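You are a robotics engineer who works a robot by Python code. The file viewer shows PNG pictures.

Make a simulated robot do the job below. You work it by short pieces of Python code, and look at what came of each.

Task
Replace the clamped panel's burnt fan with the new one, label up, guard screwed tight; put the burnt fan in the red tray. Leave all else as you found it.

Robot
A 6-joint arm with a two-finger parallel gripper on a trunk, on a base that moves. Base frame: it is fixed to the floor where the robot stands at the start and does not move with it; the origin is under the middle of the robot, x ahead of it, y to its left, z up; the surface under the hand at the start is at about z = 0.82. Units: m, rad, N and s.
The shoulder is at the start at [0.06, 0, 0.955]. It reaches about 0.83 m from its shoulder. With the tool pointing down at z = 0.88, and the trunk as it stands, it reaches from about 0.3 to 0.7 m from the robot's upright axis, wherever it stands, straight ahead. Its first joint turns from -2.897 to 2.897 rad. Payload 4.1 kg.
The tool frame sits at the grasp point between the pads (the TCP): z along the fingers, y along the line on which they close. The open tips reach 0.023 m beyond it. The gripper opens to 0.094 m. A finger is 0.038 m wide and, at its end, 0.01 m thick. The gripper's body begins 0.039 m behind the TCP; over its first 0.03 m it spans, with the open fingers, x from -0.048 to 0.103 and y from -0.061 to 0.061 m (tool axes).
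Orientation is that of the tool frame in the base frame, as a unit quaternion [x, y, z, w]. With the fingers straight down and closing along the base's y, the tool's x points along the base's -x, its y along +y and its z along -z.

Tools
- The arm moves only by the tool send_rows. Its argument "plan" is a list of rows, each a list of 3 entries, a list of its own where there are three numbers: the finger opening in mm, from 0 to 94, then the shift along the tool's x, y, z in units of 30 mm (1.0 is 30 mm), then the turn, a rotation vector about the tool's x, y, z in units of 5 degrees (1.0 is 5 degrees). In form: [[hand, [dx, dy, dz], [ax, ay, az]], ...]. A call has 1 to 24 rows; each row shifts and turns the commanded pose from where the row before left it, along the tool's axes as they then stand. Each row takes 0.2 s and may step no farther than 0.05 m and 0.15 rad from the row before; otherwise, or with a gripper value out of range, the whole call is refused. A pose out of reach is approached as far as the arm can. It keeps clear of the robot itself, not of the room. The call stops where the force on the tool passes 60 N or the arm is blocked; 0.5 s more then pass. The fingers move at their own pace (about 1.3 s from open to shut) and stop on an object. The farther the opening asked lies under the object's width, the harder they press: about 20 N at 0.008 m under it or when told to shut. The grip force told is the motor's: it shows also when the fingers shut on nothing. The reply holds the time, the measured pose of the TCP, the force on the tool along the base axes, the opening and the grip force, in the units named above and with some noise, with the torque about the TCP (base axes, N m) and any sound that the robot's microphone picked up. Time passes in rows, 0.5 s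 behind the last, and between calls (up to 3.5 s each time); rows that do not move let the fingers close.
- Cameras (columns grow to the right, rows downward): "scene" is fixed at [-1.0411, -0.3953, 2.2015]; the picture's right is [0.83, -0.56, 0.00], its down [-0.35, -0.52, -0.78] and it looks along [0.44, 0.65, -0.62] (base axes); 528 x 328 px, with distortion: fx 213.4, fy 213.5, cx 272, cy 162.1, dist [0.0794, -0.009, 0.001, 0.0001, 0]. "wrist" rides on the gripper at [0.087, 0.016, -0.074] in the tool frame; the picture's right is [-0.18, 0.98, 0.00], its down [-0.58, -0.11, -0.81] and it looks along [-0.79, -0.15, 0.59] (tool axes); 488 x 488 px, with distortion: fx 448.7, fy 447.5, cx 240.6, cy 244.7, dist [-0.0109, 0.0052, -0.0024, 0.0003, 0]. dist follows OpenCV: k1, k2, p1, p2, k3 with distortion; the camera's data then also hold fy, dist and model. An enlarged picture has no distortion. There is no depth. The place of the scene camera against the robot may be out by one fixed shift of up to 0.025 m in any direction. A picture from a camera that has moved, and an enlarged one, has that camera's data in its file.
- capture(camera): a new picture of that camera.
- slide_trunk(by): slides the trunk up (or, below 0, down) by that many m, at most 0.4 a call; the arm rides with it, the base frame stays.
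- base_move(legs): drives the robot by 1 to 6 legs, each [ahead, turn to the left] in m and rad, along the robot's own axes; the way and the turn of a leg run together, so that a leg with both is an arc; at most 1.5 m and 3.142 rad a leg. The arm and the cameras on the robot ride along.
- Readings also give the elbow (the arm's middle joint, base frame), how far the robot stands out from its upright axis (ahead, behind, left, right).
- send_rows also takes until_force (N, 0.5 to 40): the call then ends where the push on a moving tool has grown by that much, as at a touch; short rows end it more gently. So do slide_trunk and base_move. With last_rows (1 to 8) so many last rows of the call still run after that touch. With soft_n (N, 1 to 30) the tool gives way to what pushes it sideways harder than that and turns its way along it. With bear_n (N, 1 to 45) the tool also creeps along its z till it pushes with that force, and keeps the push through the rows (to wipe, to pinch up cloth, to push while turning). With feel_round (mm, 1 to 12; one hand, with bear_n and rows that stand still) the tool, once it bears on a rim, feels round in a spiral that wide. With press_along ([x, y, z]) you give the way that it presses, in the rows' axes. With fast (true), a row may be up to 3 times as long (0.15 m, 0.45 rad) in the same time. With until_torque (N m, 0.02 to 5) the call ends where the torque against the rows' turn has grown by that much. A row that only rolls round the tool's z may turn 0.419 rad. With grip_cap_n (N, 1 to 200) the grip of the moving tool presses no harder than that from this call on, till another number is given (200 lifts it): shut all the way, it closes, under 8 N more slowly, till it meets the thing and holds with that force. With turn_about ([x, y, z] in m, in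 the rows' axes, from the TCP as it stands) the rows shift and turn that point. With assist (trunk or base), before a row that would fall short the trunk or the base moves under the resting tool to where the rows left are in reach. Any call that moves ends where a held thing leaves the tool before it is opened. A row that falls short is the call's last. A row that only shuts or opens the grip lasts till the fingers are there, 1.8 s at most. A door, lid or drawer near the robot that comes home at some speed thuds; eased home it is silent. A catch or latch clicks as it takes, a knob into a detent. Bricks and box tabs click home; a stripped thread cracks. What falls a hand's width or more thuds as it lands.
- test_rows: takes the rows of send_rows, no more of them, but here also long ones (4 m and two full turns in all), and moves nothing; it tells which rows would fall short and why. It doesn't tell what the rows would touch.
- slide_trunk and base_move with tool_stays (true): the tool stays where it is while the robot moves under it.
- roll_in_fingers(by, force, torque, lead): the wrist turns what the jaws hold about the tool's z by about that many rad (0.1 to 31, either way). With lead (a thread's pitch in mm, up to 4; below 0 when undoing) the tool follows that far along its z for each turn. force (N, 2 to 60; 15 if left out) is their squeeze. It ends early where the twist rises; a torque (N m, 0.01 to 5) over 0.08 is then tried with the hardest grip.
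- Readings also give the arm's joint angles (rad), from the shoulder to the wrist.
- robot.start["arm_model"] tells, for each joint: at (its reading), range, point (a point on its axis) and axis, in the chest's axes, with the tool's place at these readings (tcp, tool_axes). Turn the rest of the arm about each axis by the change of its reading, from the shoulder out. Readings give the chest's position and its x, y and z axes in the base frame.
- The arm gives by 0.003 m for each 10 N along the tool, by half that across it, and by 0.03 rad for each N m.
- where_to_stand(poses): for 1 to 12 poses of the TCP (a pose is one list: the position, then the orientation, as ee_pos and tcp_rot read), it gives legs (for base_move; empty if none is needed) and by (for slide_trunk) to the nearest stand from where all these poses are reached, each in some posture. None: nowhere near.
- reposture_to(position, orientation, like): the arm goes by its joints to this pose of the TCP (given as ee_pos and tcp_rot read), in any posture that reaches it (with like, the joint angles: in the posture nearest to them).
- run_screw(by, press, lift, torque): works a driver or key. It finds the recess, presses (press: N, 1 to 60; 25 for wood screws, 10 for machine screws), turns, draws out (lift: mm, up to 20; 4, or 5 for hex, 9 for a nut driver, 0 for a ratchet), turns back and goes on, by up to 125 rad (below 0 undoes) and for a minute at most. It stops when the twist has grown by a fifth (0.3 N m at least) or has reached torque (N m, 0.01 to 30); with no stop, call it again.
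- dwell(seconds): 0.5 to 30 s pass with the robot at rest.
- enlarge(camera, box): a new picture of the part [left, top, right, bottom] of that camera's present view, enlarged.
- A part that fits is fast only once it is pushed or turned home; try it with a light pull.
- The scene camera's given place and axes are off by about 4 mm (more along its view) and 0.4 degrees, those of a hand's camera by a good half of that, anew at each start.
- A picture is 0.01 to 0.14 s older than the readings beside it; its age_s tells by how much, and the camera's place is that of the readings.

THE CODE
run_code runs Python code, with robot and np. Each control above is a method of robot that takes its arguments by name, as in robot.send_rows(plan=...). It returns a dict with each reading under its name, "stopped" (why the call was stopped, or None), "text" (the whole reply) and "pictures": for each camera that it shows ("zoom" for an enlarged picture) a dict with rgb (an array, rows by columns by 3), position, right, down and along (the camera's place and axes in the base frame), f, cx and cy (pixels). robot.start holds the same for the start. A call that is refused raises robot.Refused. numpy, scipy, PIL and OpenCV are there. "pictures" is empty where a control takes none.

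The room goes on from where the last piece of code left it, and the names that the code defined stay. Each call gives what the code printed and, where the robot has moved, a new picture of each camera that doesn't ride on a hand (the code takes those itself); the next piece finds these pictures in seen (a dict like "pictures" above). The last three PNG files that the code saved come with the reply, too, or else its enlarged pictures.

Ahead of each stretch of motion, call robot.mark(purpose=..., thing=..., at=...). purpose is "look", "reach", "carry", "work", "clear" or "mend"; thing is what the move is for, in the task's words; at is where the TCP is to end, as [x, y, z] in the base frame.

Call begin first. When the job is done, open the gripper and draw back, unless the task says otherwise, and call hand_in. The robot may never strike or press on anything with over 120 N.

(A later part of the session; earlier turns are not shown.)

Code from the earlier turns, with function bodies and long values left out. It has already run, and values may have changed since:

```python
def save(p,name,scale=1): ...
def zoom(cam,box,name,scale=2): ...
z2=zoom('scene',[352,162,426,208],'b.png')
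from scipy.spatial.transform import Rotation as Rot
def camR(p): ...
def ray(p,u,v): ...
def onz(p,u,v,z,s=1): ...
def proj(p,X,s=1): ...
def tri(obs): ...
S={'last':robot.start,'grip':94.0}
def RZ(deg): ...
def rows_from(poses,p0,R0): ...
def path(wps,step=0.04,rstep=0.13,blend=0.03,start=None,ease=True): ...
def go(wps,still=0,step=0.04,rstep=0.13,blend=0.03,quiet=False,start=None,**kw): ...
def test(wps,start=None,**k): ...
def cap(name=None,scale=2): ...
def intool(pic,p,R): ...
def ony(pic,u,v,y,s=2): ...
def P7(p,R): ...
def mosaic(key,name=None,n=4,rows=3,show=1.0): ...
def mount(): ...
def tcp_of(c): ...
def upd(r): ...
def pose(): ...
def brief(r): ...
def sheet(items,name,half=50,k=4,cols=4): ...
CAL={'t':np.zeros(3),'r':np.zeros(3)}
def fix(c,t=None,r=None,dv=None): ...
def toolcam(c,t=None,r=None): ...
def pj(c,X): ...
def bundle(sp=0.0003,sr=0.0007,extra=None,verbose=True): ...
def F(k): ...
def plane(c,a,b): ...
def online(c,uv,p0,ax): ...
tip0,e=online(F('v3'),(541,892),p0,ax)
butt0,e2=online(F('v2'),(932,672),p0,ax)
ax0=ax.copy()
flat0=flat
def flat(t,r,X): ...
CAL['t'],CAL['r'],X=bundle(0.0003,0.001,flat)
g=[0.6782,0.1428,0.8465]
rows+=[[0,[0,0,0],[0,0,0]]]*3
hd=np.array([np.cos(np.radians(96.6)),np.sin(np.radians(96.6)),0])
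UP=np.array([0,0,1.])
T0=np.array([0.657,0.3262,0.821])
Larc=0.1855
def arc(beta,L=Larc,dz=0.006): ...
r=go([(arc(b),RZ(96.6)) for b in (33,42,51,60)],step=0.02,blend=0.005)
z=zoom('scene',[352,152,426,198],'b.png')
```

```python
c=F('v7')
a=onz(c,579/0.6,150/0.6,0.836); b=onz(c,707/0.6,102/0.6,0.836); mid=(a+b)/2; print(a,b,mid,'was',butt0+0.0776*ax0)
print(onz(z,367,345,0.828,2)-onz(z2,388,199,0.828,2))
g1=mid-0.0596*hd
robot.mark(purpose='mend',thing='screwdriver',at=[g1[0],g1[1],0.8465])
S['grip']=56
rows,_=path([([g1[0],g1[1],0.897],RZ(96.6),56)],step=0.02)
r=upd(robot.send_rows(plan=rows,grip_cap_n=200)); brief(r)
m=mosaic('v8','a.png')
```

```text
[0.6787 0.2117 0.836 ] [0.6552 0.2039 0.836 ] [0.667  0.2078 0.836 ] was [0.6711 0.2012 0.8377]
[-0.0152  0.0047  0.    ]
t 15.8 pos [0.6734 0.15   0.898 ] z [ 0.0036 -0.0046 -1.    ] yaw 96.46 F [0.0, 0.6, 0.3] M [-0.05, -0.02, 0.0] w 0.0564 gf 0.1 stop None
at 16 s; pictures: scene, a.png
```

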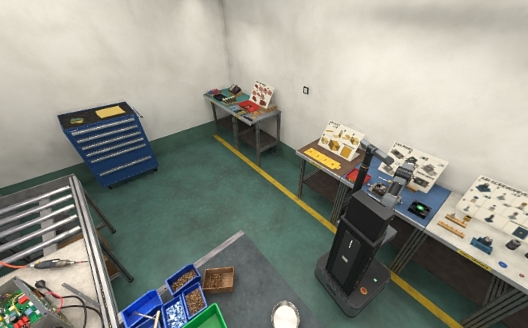

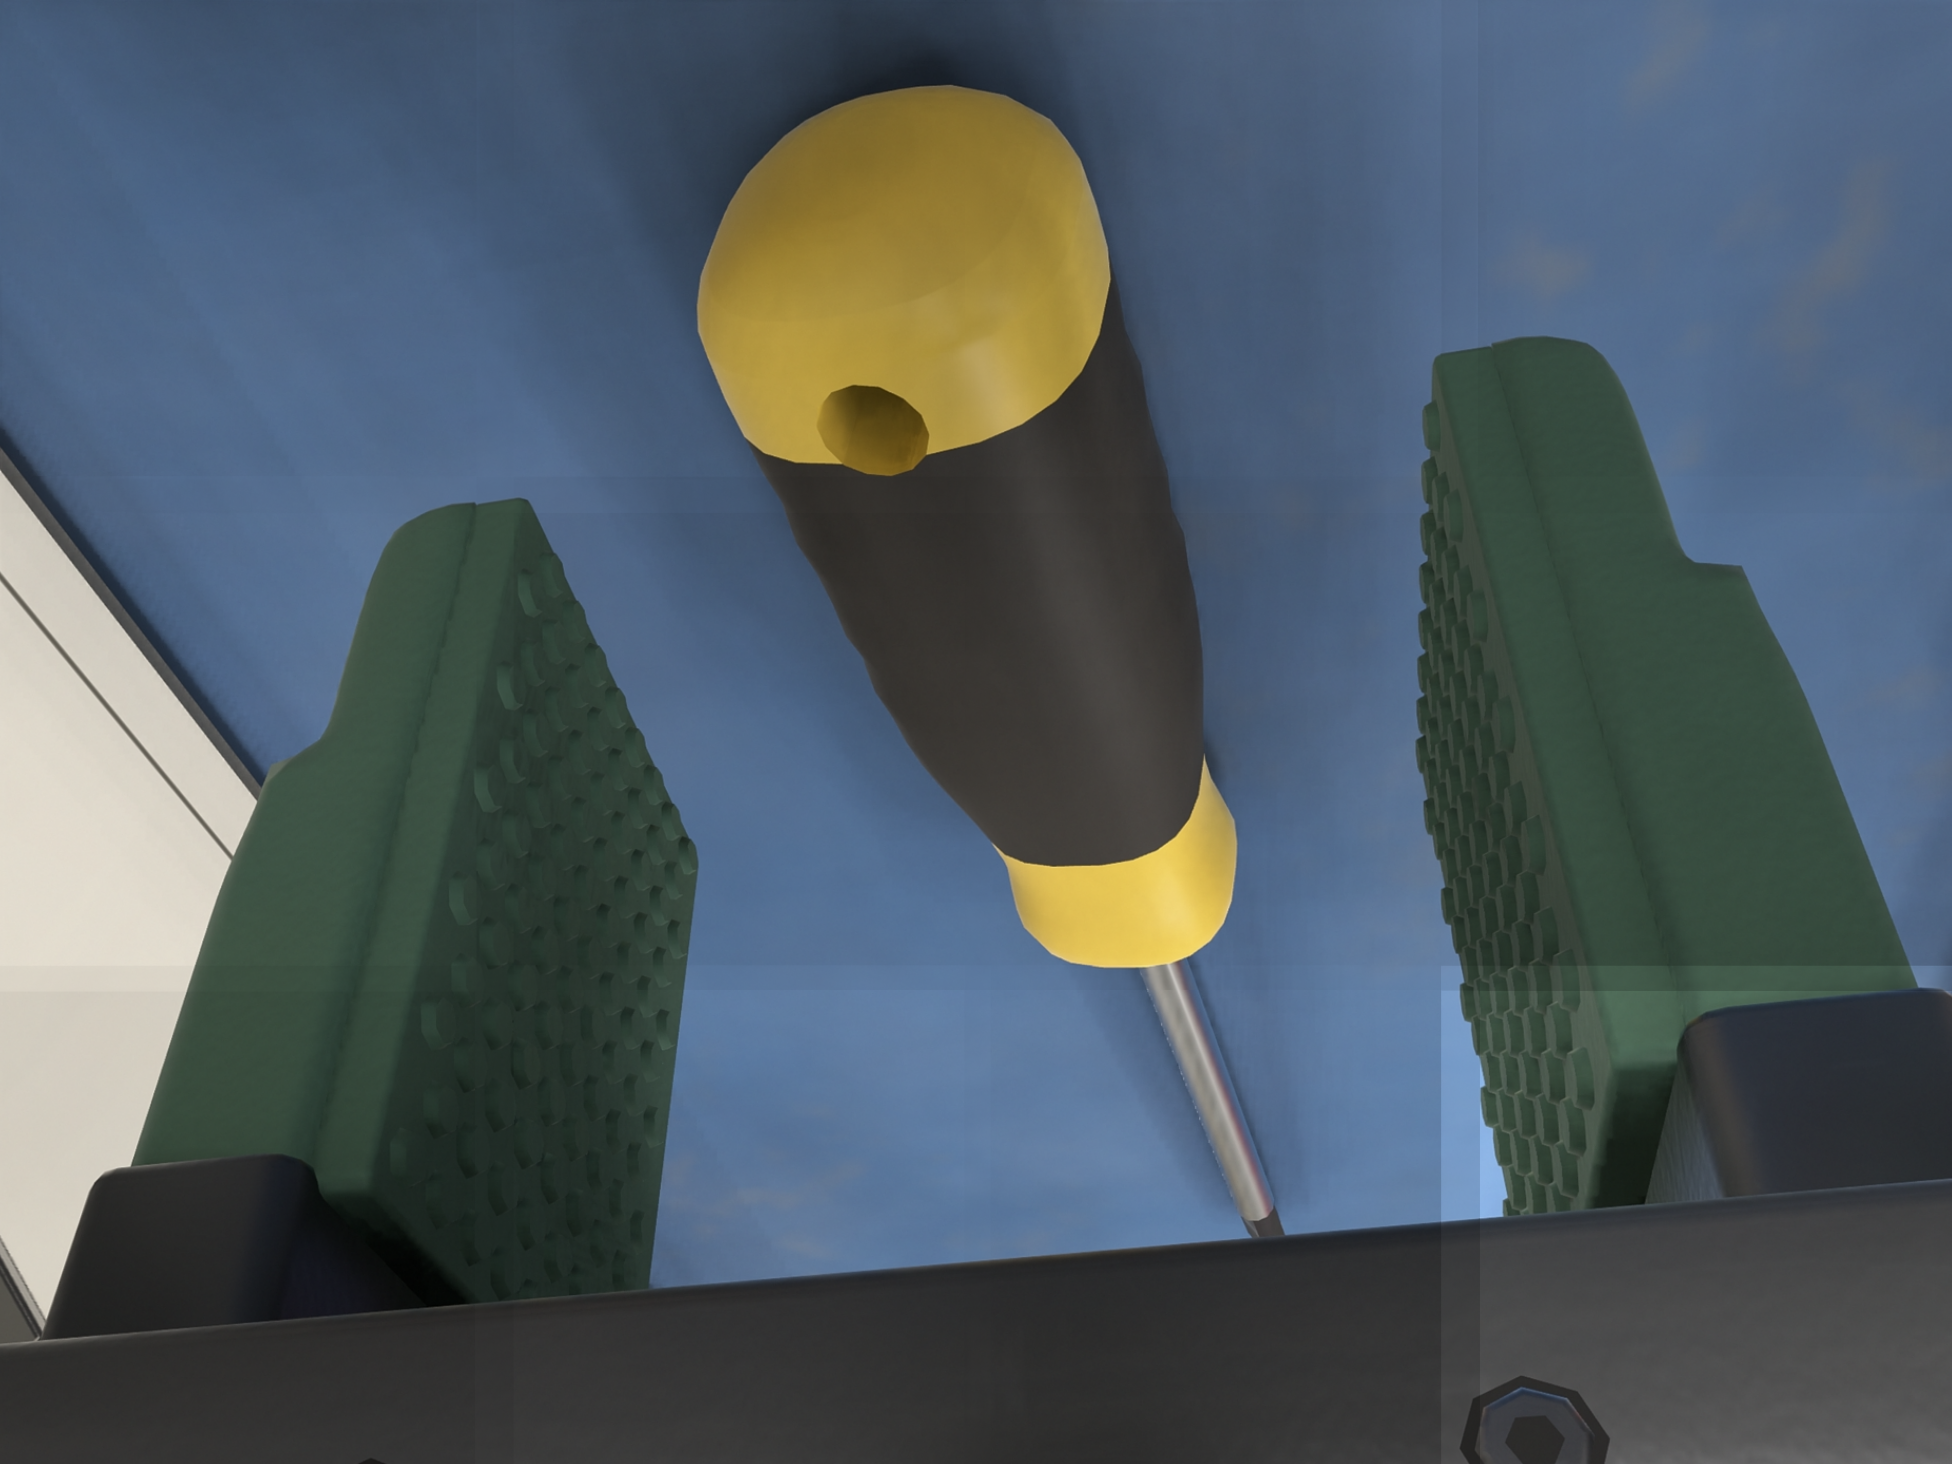

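```python
for k,(l,rr,bl,hh) in {'v4':((789,293),(1190,232),(1205,1226),(1035.5,435)),'v8':((697,310),(1103,228),(1258,1210),(873,430))}.items():
    c=F(k); a=(onz(c,*l,0.84)+onz(c,*rr,0.84))/2; b=onz(c,*bl,X['blk'][2]); h=onz(c,*hh,X['hh'][2]-(0.0005 if k=='v8' else 0)); d=b-a
    print(k,a,b,h,np.degrees(np.arctan2(d[1],d[0])),np.linalg.norm(d))
yaw1=np.degrees(np.arctan2(d[1],d[0])); ax1=d/np.linalg.norm(d)
butt1=a+ax1*((h-a)@ax1-0.0135); tip1=butt1+0.204*ax1; print(butt1,tip1,(X['hh']-butt0)@ax0)
def RT(yaw,tilt): return RZ(yaw)*Rot.from_euler('y',tilt,degrees=True)   # tilt>0: tool z swings toward tool +x
g1=butt1+0.020*ax1; g1[2]=0.8455
print(g1,RT(110,80).as_matrix())
wps=[(g1,RZ(yaw1))]+[(g1+(np.array([0.63,0.15,1.025])-g1)*np.array([f,f,np.sin(f*np.pi/2)]),RT(yaw1+(110-yaw1)*f,82*f)) for f in (0.25,0.5,0.75,1)]+[([0.63,0.16,1.0],RT(110,t_)) for t_ in (60,30,0)]
r=test(wps)
```

```text
v4 [0.681  0.1329 0.84  ] [0.6575 0.315  0.8287] [0.6778 0.1399 0.8524] 97.36669851283733 0.18399877909943363
v8 [0.682  0.1417 0.84  ] [0.6424 0.3173 0.8287] [0.6841 0.148  0.8519] 102.72829865990076 0.1803857327334984
[0.6839 0.1333 0.8405] [0.6391 0.3319 0.8277] 0.014815815324802466
[0.6795 0.1528 0.8455] [[ 0.0594 -0.9397  0.3368]
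 [-0.1632 -0.342  -0.9254]
 [ 0.9848  0.     -0.1736]]
every row is in reach
at 16 s; pictures: scene
```

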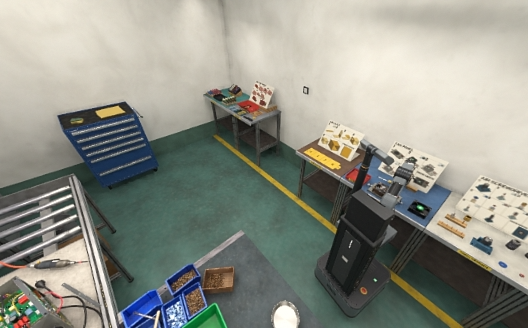

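```python
g=[0.6795,0.1525,0.8455]
robot.mark(purpose='mend',thing='screwdriver',at=g)
rows,_=path([(g,RZ(102.4),46)],step=0.025)
rows+=[[0,[0,0,0],[0,0,0]]]*3
r=upd(robot.send_rows(plan=rows,grip_cap_n=10)); S['grip']=0; brief(r)
m=mosaic('v9','a.png',show=0.6)
```

```text
t 18.5 pos [0.6792 0.1515 0.8445] z [-0.0037  0.0051 -1.    ] yaw 102.62 F [0.4, -0.1, 0.8] M [0.03, 0.0, 0.01] w 0.0332 gf 10.0 stop None
   > mean force: [-0.26, -0.41, 0.46]
at 19 s; pictures: scene, a.png
```

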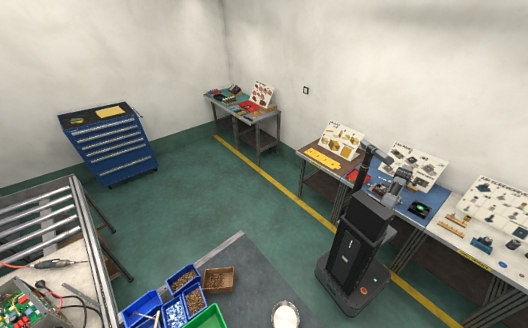

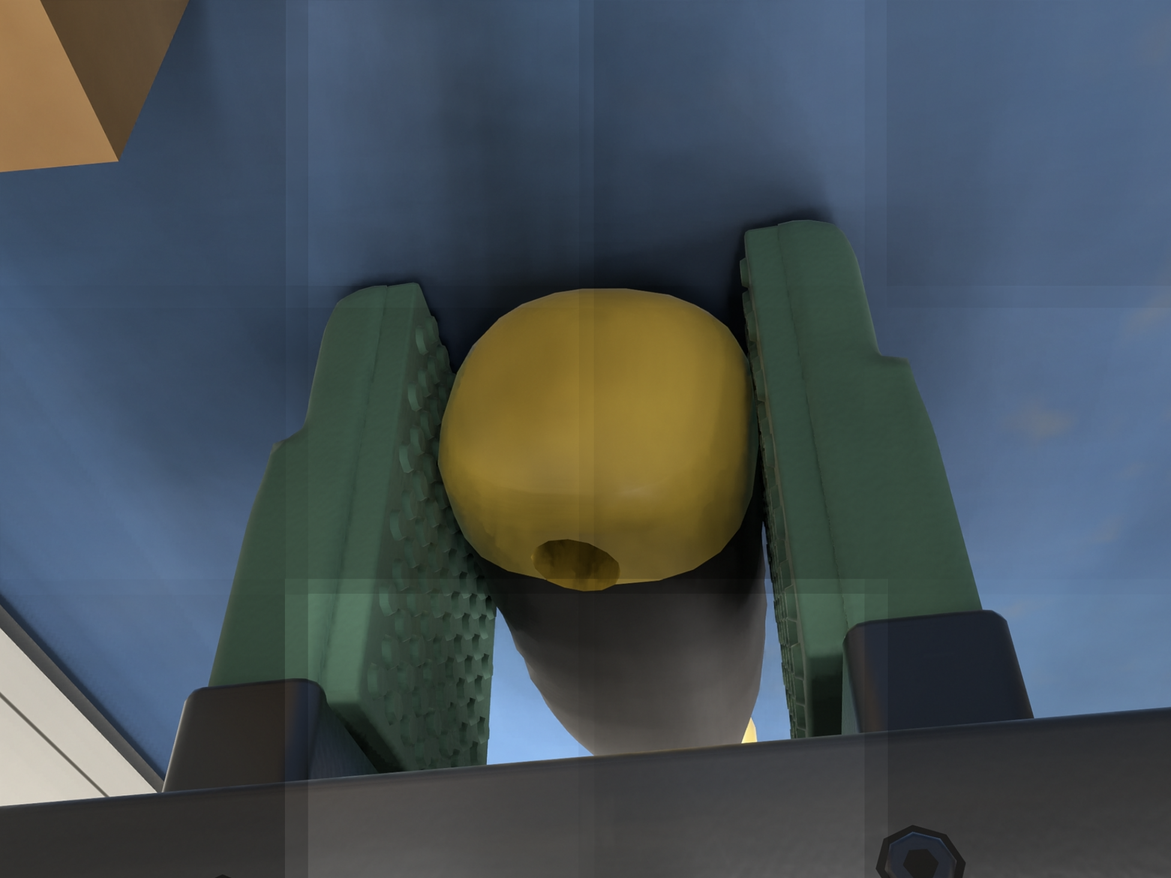

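```python
p,R=pose(); tipT=R.inv().apply(tip1-p); print(tipT); tipT[1]=0
plant=np.array([0.625,0.17,0.8195])
wps=[]
for f in np.linspace(0.125,1,8):
    Rr=RT(102.6+(110-102.6)*f,80*f**1.3)
    z=plant[2]+0.012+0.03*np.sin(np.pi*f)**0.6*(f<1)-Rr.apply(tipT)[2]
    end=plant-RT(110,80).apply(tipT)
    wps.append((np.r_[p[:2]+(end[:2]-p[:2])*f,z],Rr))
print([w_[0] for w_ in wps])
robot.mark(purpose='carry',thing='screwdriver',at=[float(x) for x in wps[-1][0]])
r=go(wps,step=0.03,rstep=0.12,blend=0.005); print(r['joint angles'])
m=mosaic('v10','a.png',show=0.6)
z=zoom('scene',[360,152,434,198],'b.png')
```

```text
[-0.1847 -0.0003  0.0178]
[array([0.673 , 0.1521, 0.8833]), array([0.6669, 0.1527, 0.9154]), array([0.6607, 0.1533, 0.9468]), array([0.6546, 0.1539, 0.9758]), array([0.6484, 0.1545, 1.    ]), array([0.6423, 0.1551, 1.0175]), array([0.6361, 0.1557, 1.0256]), array([0.63  , 0.1563, 1.0165])]
t 19.8 pos [0.6588 0.1542 0.951 ] z [ 0.1099 -0.3827 -0.9173] yaw 105.43 F [-0.9, 0.4, -0.2] M [-0.01, 0.0, 0.02] w 0.0234 gf 0.1 stop stopped in row 5: the held thing left the tool; the commanded pose is now the measured one
   > stopped in row 5: the held thing left the tool; the commanded pose is now the measured one
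[-0.431, 0.574, 0.0, 1.358, -0.419, 1.299, -1.276]
at 21 s; pictures: scene, a.png, b.png
```

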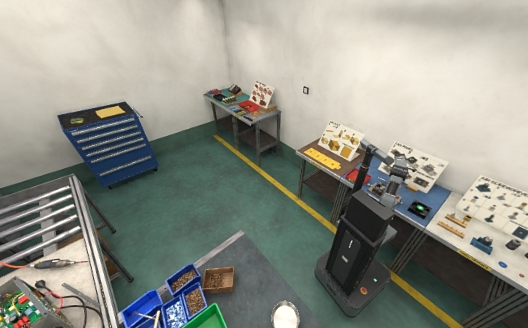

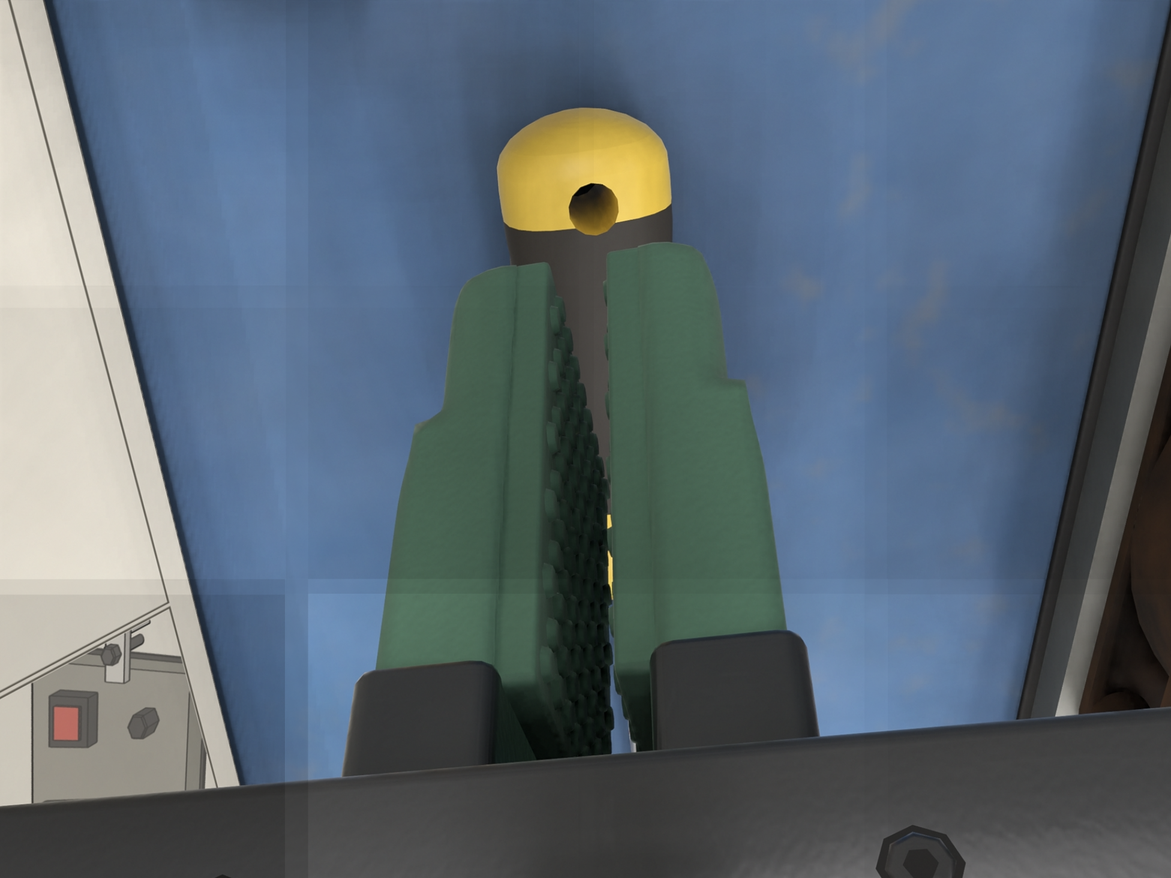

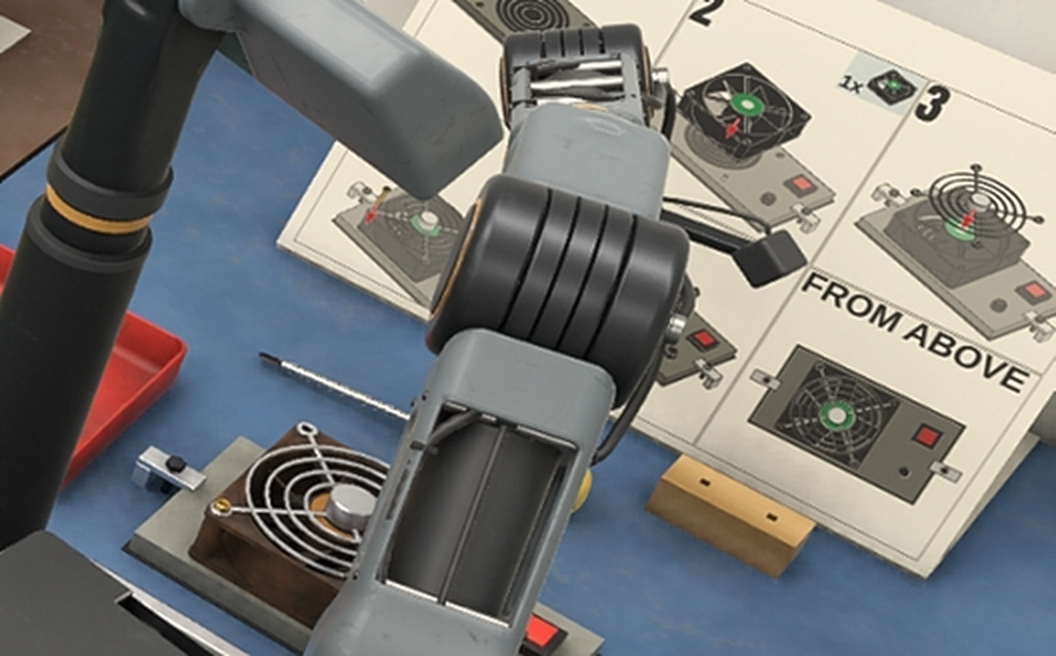

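```python
c=F('v10')
h=onz(c,593.5/0.6,209/0.6,X['hh'][2]); print(h, S['grip'], path(wps,0.03,0.12,0.005)[0][:2])
tp=tip0+onz(z,260,355,0.828,2)-onz(z2,388,199,0.828,2); d=tp-h; d[2]=0; d/=np.linalg.norm(d); yw=np.degrees(np.arctan2(d[1],d[0])); print(tp,yw)
g1=h+d*0.016
robot.mark(purpose='mend',thing='screwdriver',at=[g1[0],g1[1],0.844])
S['grip']=56
rows,_=path([([g1[0],g1[1],0.897],RZ(yw),56)],step=0.02)
r=upd(robot.send_rows(plan=rows,grip_cap_n=200)); brief(r)
m=mosaic('v11','a.png')
```

```text
[0.669  0.1413 0.8524] 0 [[0.0, [-0.13215202718573493, -0.07817773406128964, 0.39251322696673635], [-0.02654064899397693, -0.6614758735597418, 0.06522373174870326]], [0.0, [-0.21947468498781902, -0.15681276071978967, 0.7986305902413994], [-0.05308129798795375, -1.3229517471194838, 0.13044746349740732]]]
[0.6344 0.3252 0.8291] 100.67312213752682
t 22.0 pos [0.6657 0.1563 0.8956] z [ 0.0006  0.0046 -1.    ] yaw 100.92 F [0.0, -0.2, -1.1] M [-0.01, -0.03, 0.05] w 0.0565 gf 0.0 stop None
at 22 s; pictures: scene, a.png
```

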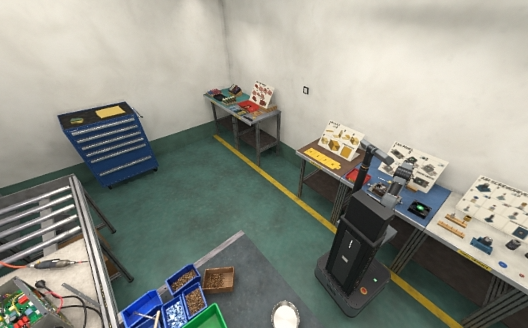

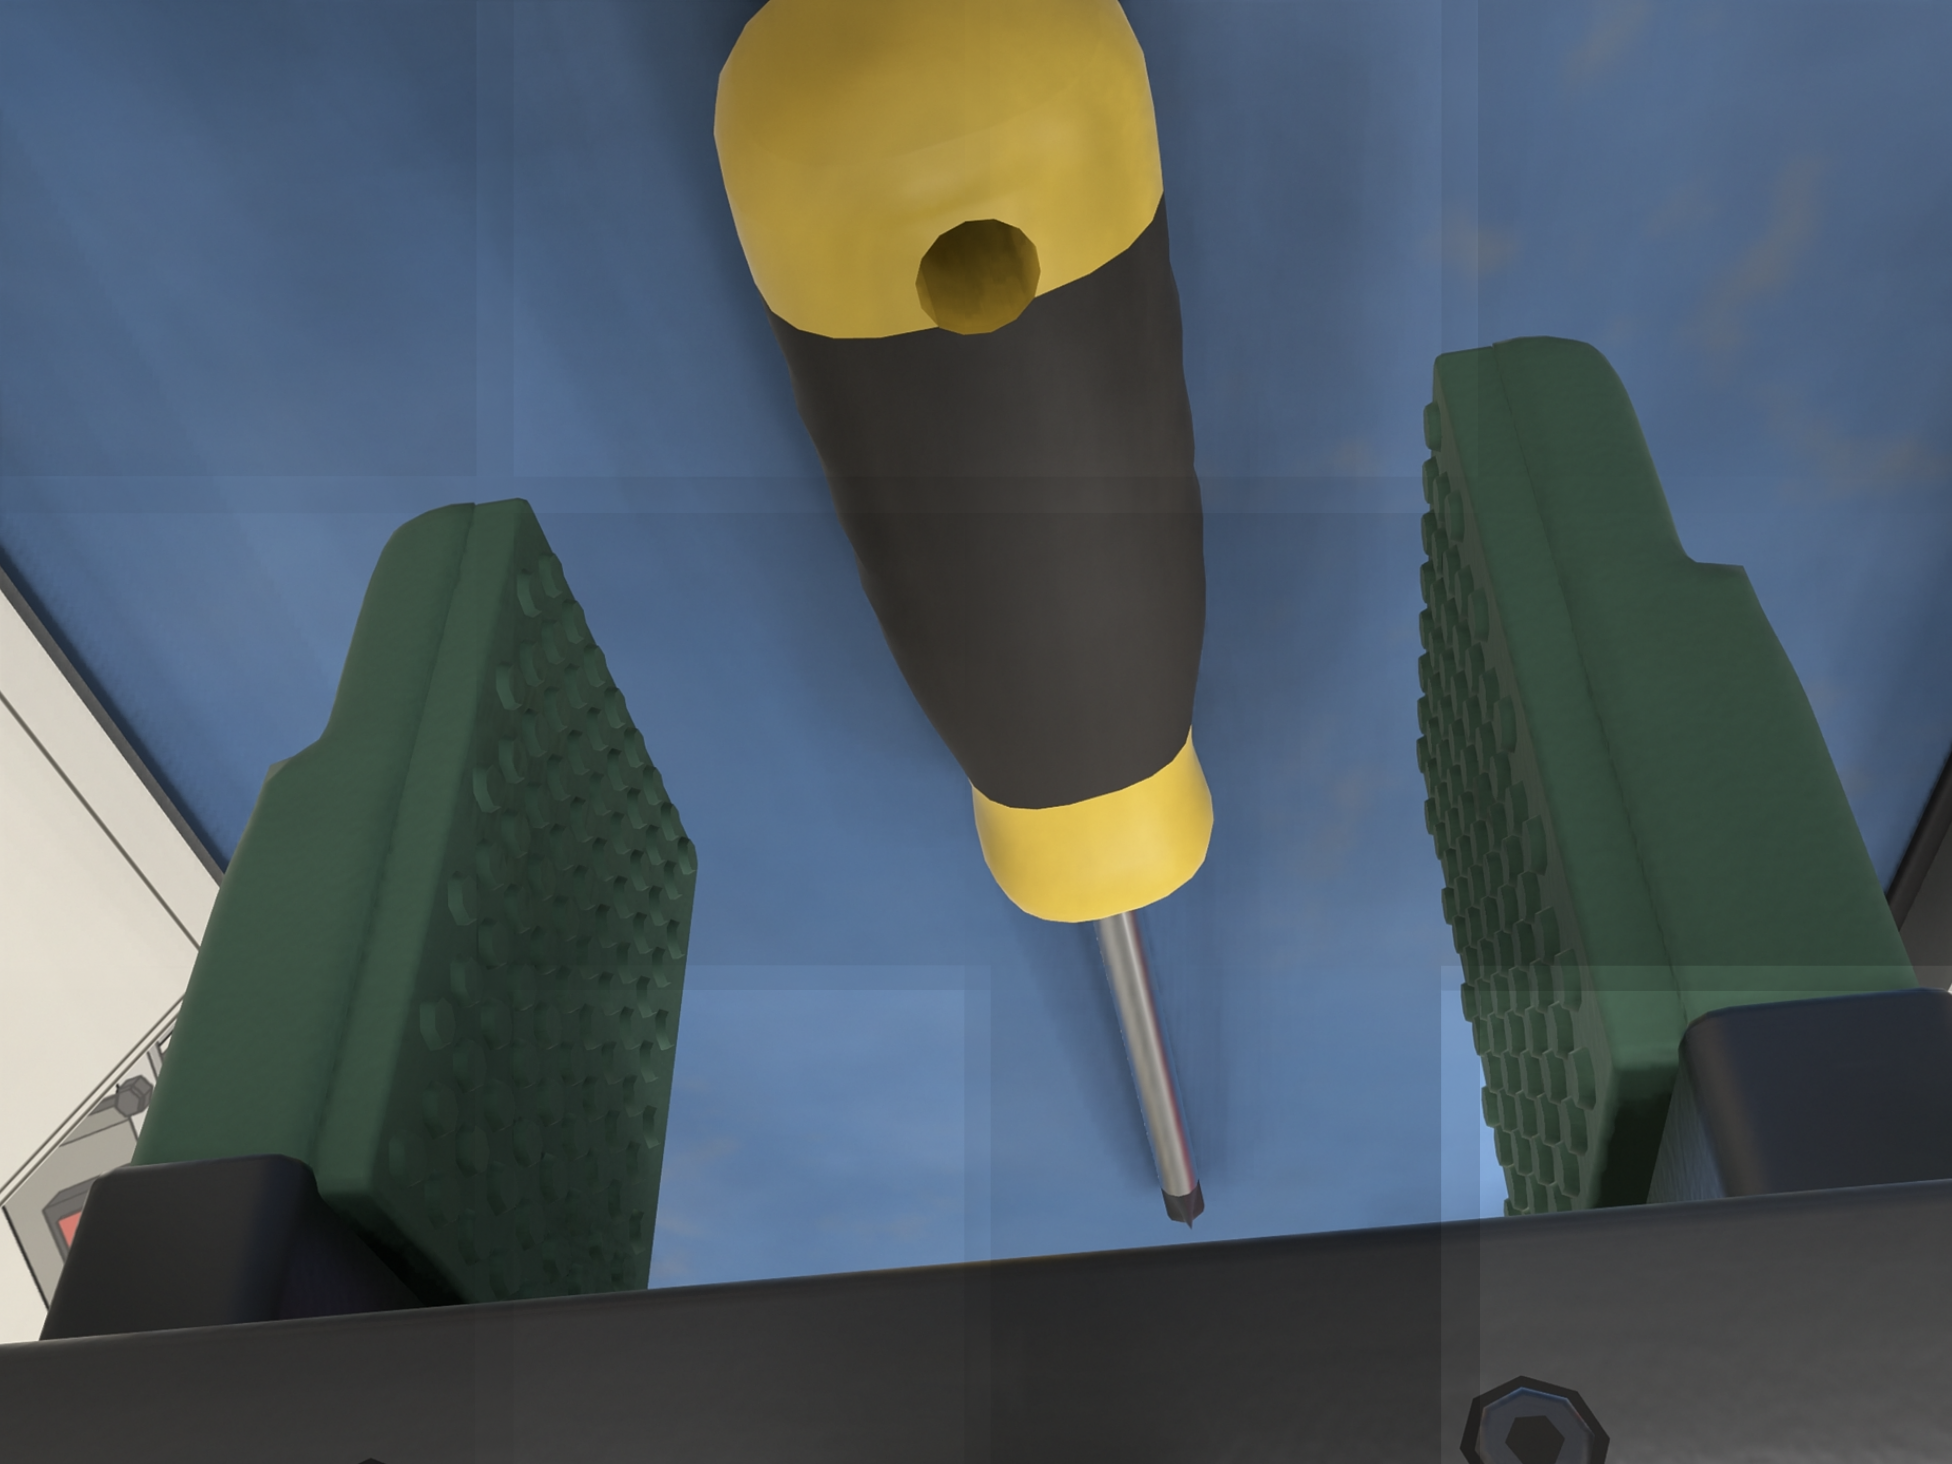

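```python
c=F('v11'); a=(onz(c,715,128,0.84)+onz(c,1145,58,0.84))/2; b=onz(c,1181,1185,X['blk'][2]); h=onz(c,978,277,X['hh'][2]); d=b-a
yaw1=np.degrees(np.arctan2(d[1],d[0])); ax1=d/np.linalg.norm(d)
butt1=a+ax1*((h-a)@ax1-0.0135); tip1=butt1+0.204*ax1; print(butt1,tip1,yaw1)
g=butt1+0.030*ax1; g[2]=0.8445
robot.mark(purpose='mend',thing='screwdriver',at=[float(x) for x in g])
rows,_=path([(g,RZ(yaw1),46)],step=0.025)
rows+=[[0,[0,0,0],[0,0,0]]]*2
r=upd(robot.send_rows(plan=rows)); S['grip']=0; brief(r)
pg,Rg=pose(); tipT=Rg.inv().apply(tip1-pg); print(tipT)
m=mosaic('v12','a.png',show=0.6)
r=go([(pg+[-0.003,0,0.02],RT(yaw1,2))],step=0.015)
m=mosaic('v13','b.png',show=0.6)
z=zoom('scene',[360,152,434,198],'c.png')
```

```text
[0.6735 0.1268 0.8404] [0.632  0.3261 0.8278] 101.76923406281284
t 24.2 pos [0.6687 0.1567 0.8447] z [-0.0058 -0.0025 -1.    ] yaw 101.33 F [-0.2, -0.6, -0.2] M [-0.01, 0.02, 0.05] w 0.033 gf 19.8 stop None
   > mean force: [-0.65, -0.04, 0.38]
[-0.1734  0.0026  0.0167]
t 25.3 pos [0.6645 0.1563 0.8652] z [ 0.0083 -0.0372 -0.9993] yaw 101.82 F [0.0, -0.2, -0.5] M [-0.01, 0.01, -0.01] w 0.033 gf 20.0 stop None
at 25 s; pictures: scene, a.png, b.png, c.png
```

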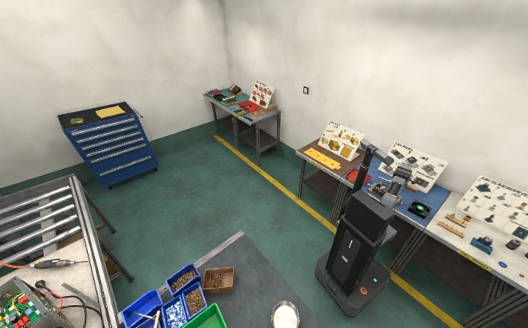

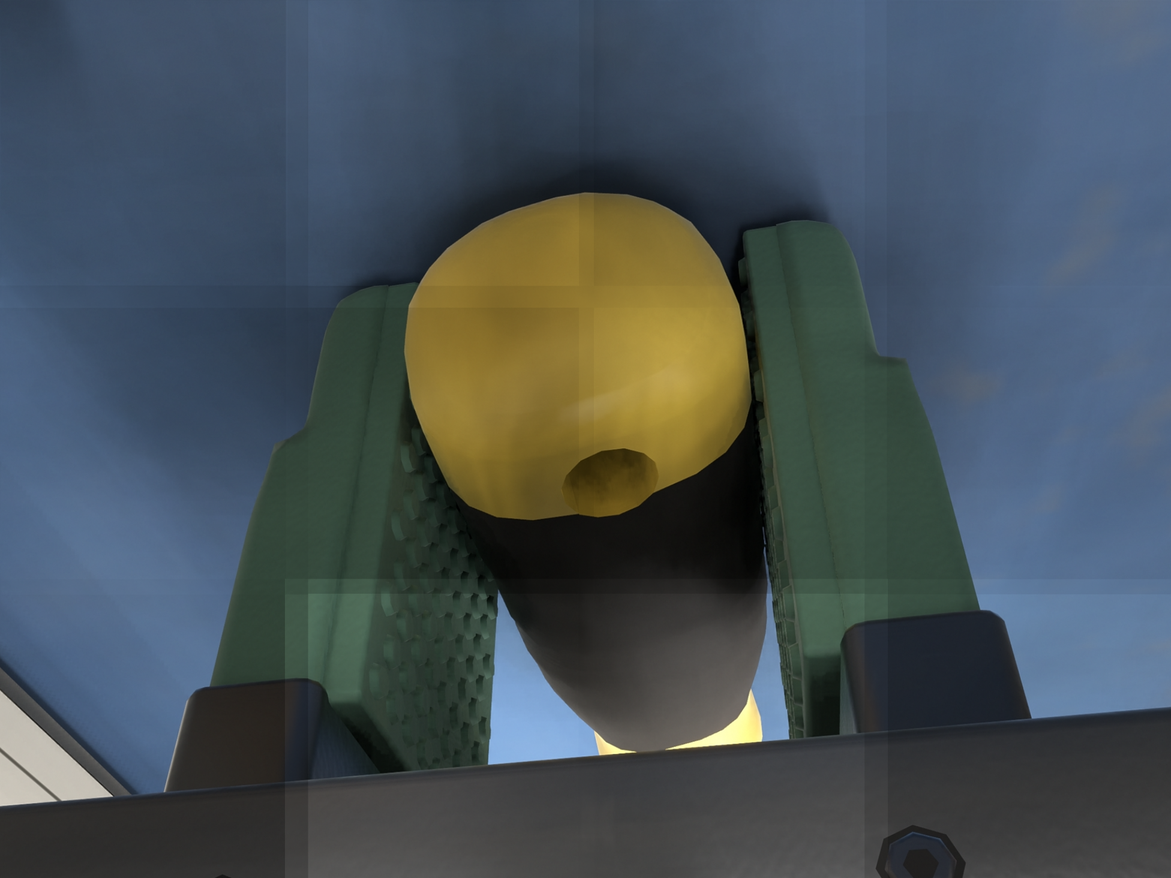

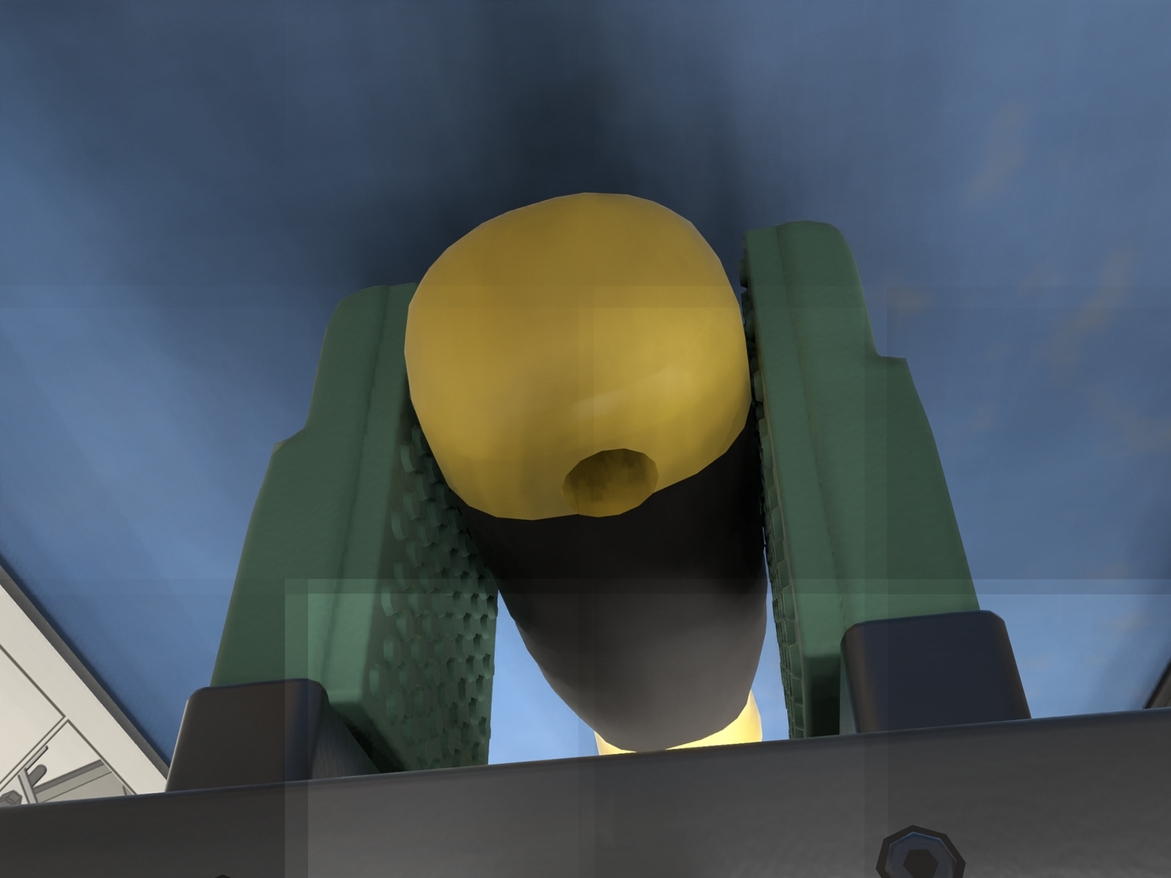

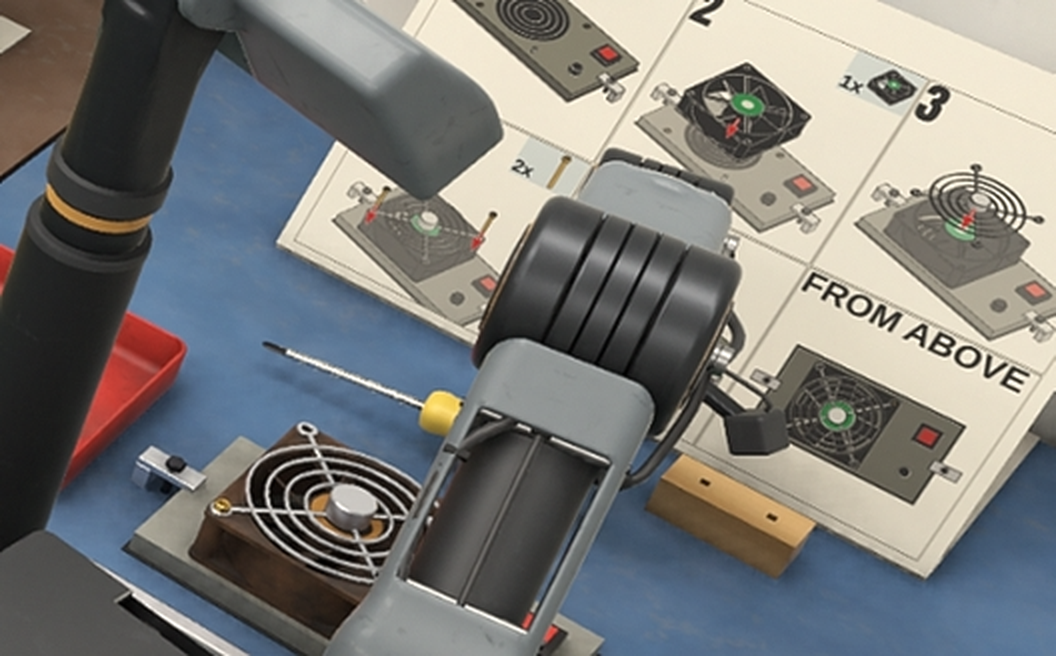

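```python
p,R=pose(); tipT[1]=0
plant=np.array([0.625,0.17,0.8195])
wps=[]
for f in np.linspace(0.125,1,8):
    Rr=RT(101.8+(110-101.8)*f,2+80*f**1.15)
    z=plant[2]+0.012+0.012*(1-f)+0.012*np.sin(np.pi*f)-Rr.apply(tipT)[2]
    end=plant-RT(110,82).apply(tipT)
    wps.append((np.r_[p[:2]+(end[:2]-p[:2])*f,z],Rr))
robot.mark(purpose='carry',thing='screwdriver',at=[float(x) for x in wps[-1][0]-[0,0,0.012]])
r=go(wps,step=0.03,rstep=0.12,blend=0.005); print(r['joint angles'])
if not r['stopped']:
    p,R=pose()
    r=go([(p-[0,0,0.018],RT(110,82))],step=0.002,until_force=3)
    p,R=pose(); print('tip',p+R.apply(tipT))
m=mosaic('v14','a.png',show=0.6)
z=zoom('scene',[360,152,434,198],'b.png')
```

```text
t 28.2 pos [0.6268 0.1625 1.004 ] z [ 0.346  -0.928  -0.1383] yaw 110.40 F [0.5, -0.6, -0.4] M [0.02, -0.01, 0.02] w 0.033 gf 19.6 stop None
[-0.677, 0.651, 0.0, 1.494, -1.272, 1.758, -0.941]
t 30.2 pos [0.6267 0.1616 0.9955] z [ 0.3357 -0.9316 -0.1398] yaw 109.79 F [0.1, -0.1, 0.9] M [-0.06, -0.03, 0.01] w 0.033 gf 19.8 stop stopped in row 7: the force on the tool changed by as much as was asked; the commanded pose now lies on the row's line, as far along as the tool got
   > stopped in row 7: the force on the tool changed by as much as was asked; the commanded pose now lies on the row's line, as far along as the tool got
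tip [0.6245 0.169  0.8215]
at 30 s; pictures: scene, a.png, b.png
```

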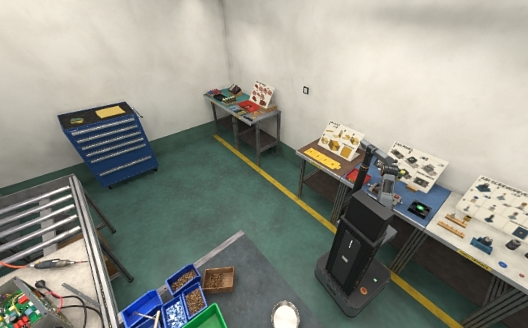

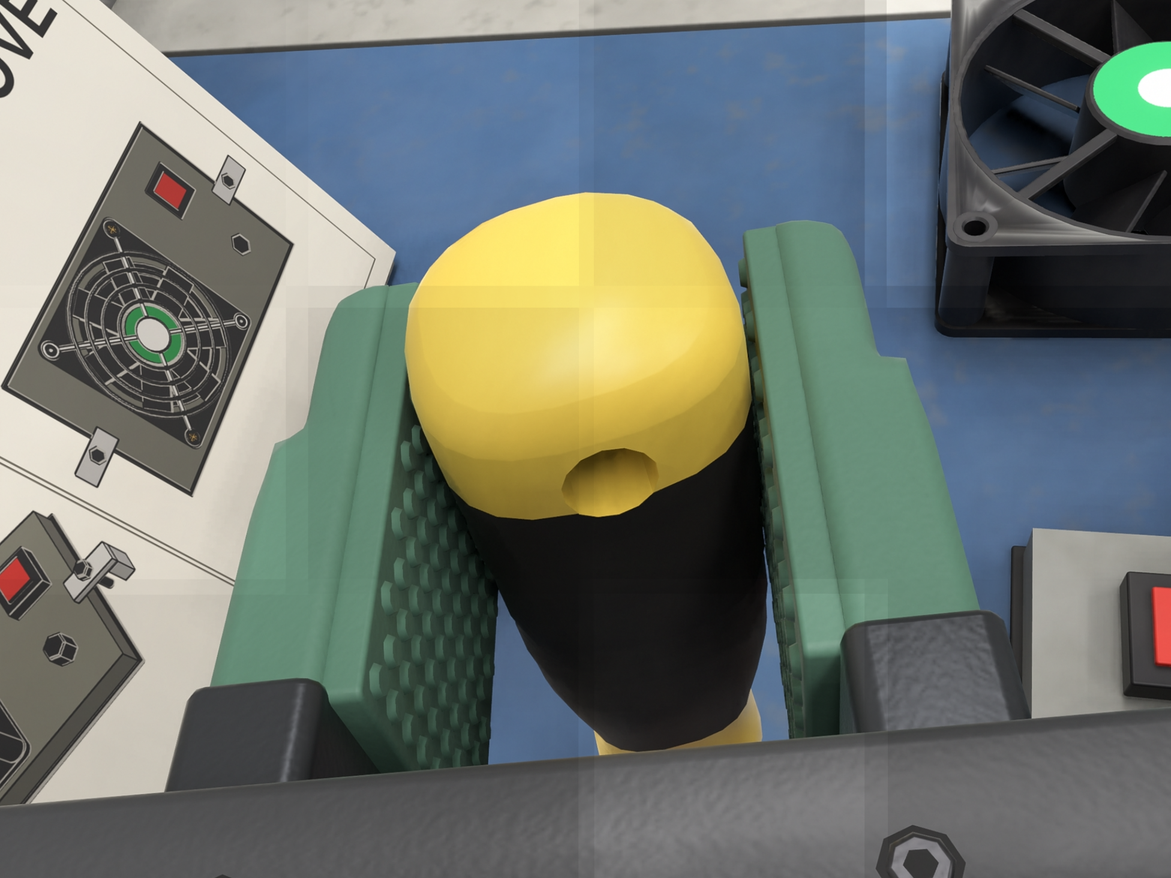

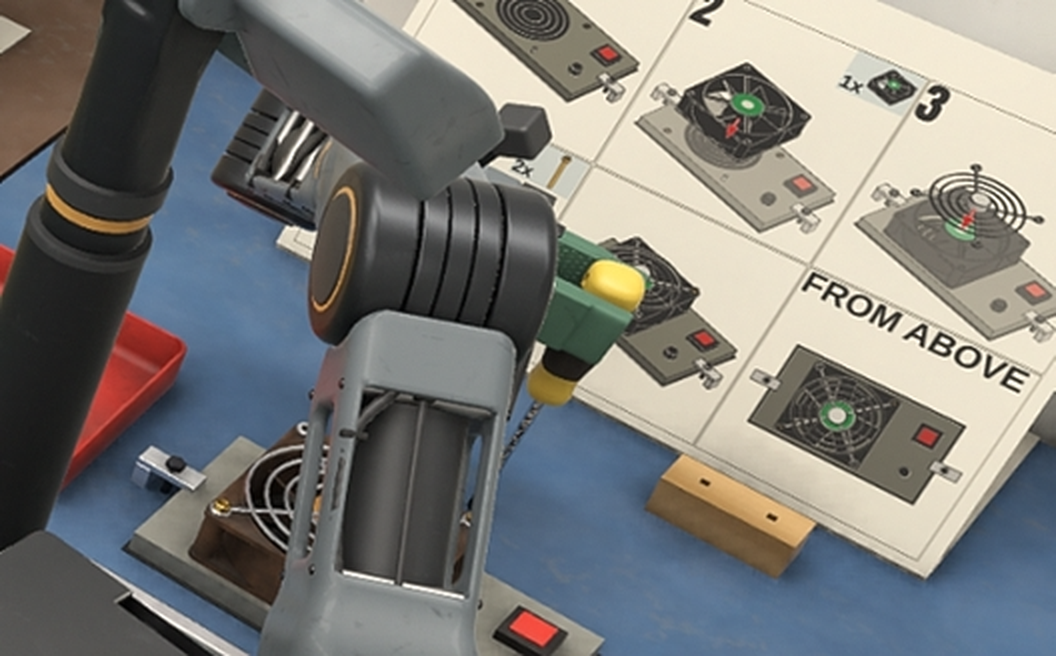

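```python
pp,R=pose(); tipW=pp+R.apply(tipT)
def piv(tilt):
    f=(82-tilt)/82
    return (np.r_[pp[:2]+(tipW[:2]-pp[:2])*f,pp[2]-0.003-0.0025*f],RT(110,tilt))
robot.mark(purpose='work',thing='screwdriver (stand it up in the fingers)',at=[float(x) for x in piv(0)[0]])
seq=[(*piv(82),0),(*piv(82),29)]+[(*piv(t_),29) for t_ in (80,76,72,68,64,62)]
r=upd(robot.send_rows(plan=rows_from(seq,pp,RT(110,82)))); S['grip']=29; brief(r)
m=mosaic('v15','a.png',show=0.6)
z=zoom('scene',[360,152,434,198],'b.png')
```

```text
t 32.2 pos [0.6265 0.163  0.995 ] z [ 0.3034 -0.8319 -0.4646] yaw 109.96 F [0.0, -1.3, 9.1] M [-0.12, 0.05, 0.01] w 0.0316 gf 8.0 stop None
at 32 s; pictures: scene, a.png, b.png
```

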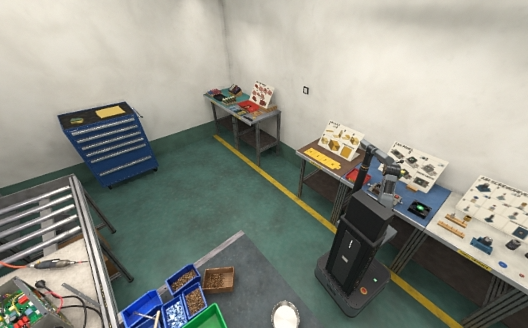

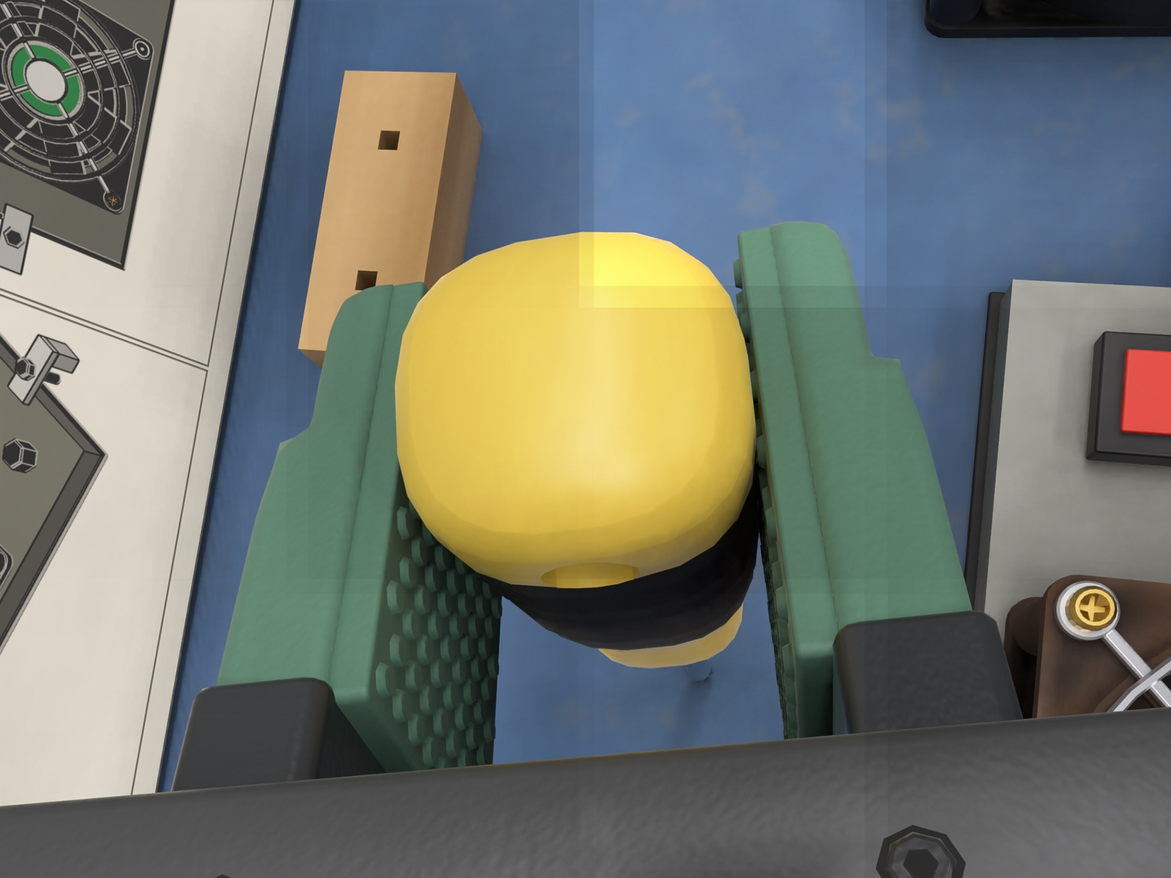

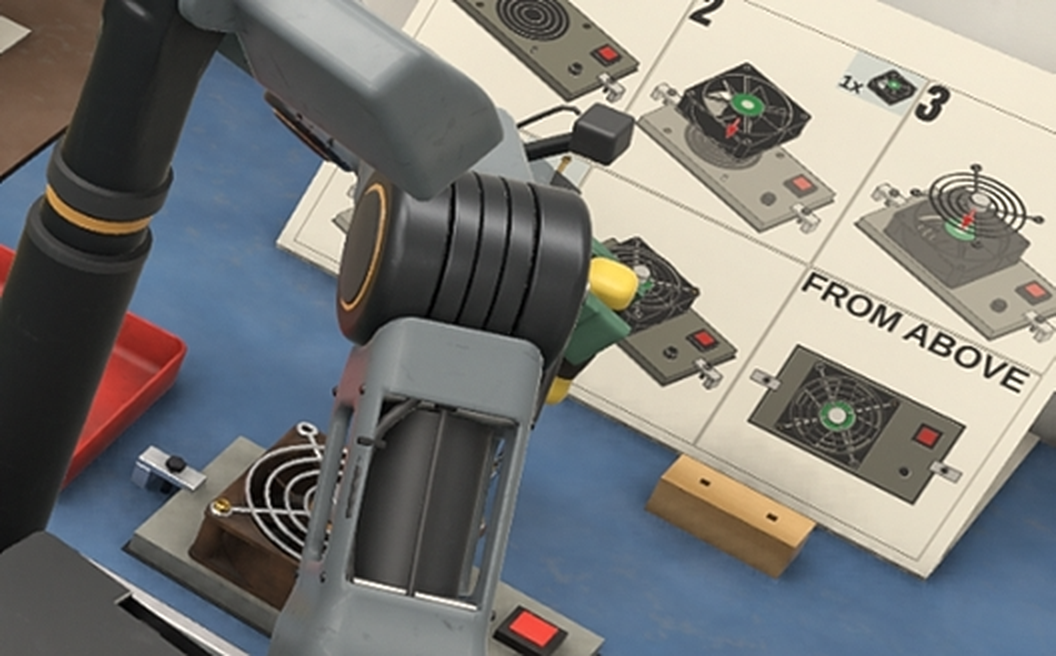

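```python
print(onz(F('v15'),705/0.6,678/0.6,0.8205),tipW)
seq=[(*piv(t_),29) for t_ in (59,54,49,44,39,34,29,24,19,16,14)]
r=upd(robot.send_rows(plan=rows_from(seq,*piv(62)))); brief(r)
m=mosaic('v16','a.png')
print(pj(F('v16'),[tipW[0],tipW[1],0.82]))
```

```text
[0.6247 0.1676 0.8205] [0.6245 0.169  0.8215]
t 34.9 pos [0.6245 0.1671 0.9937] z [ 0.0872 -0.2275 -0.9699] yaw 109.87 F [-0.3, -1.2, 4.1] M [-0.12, -0.02, -0.01] w 0.0317 gf 8.2 stop None
[1052.8326  148.8718]
at 35 s; pictures: scene, a.png
```

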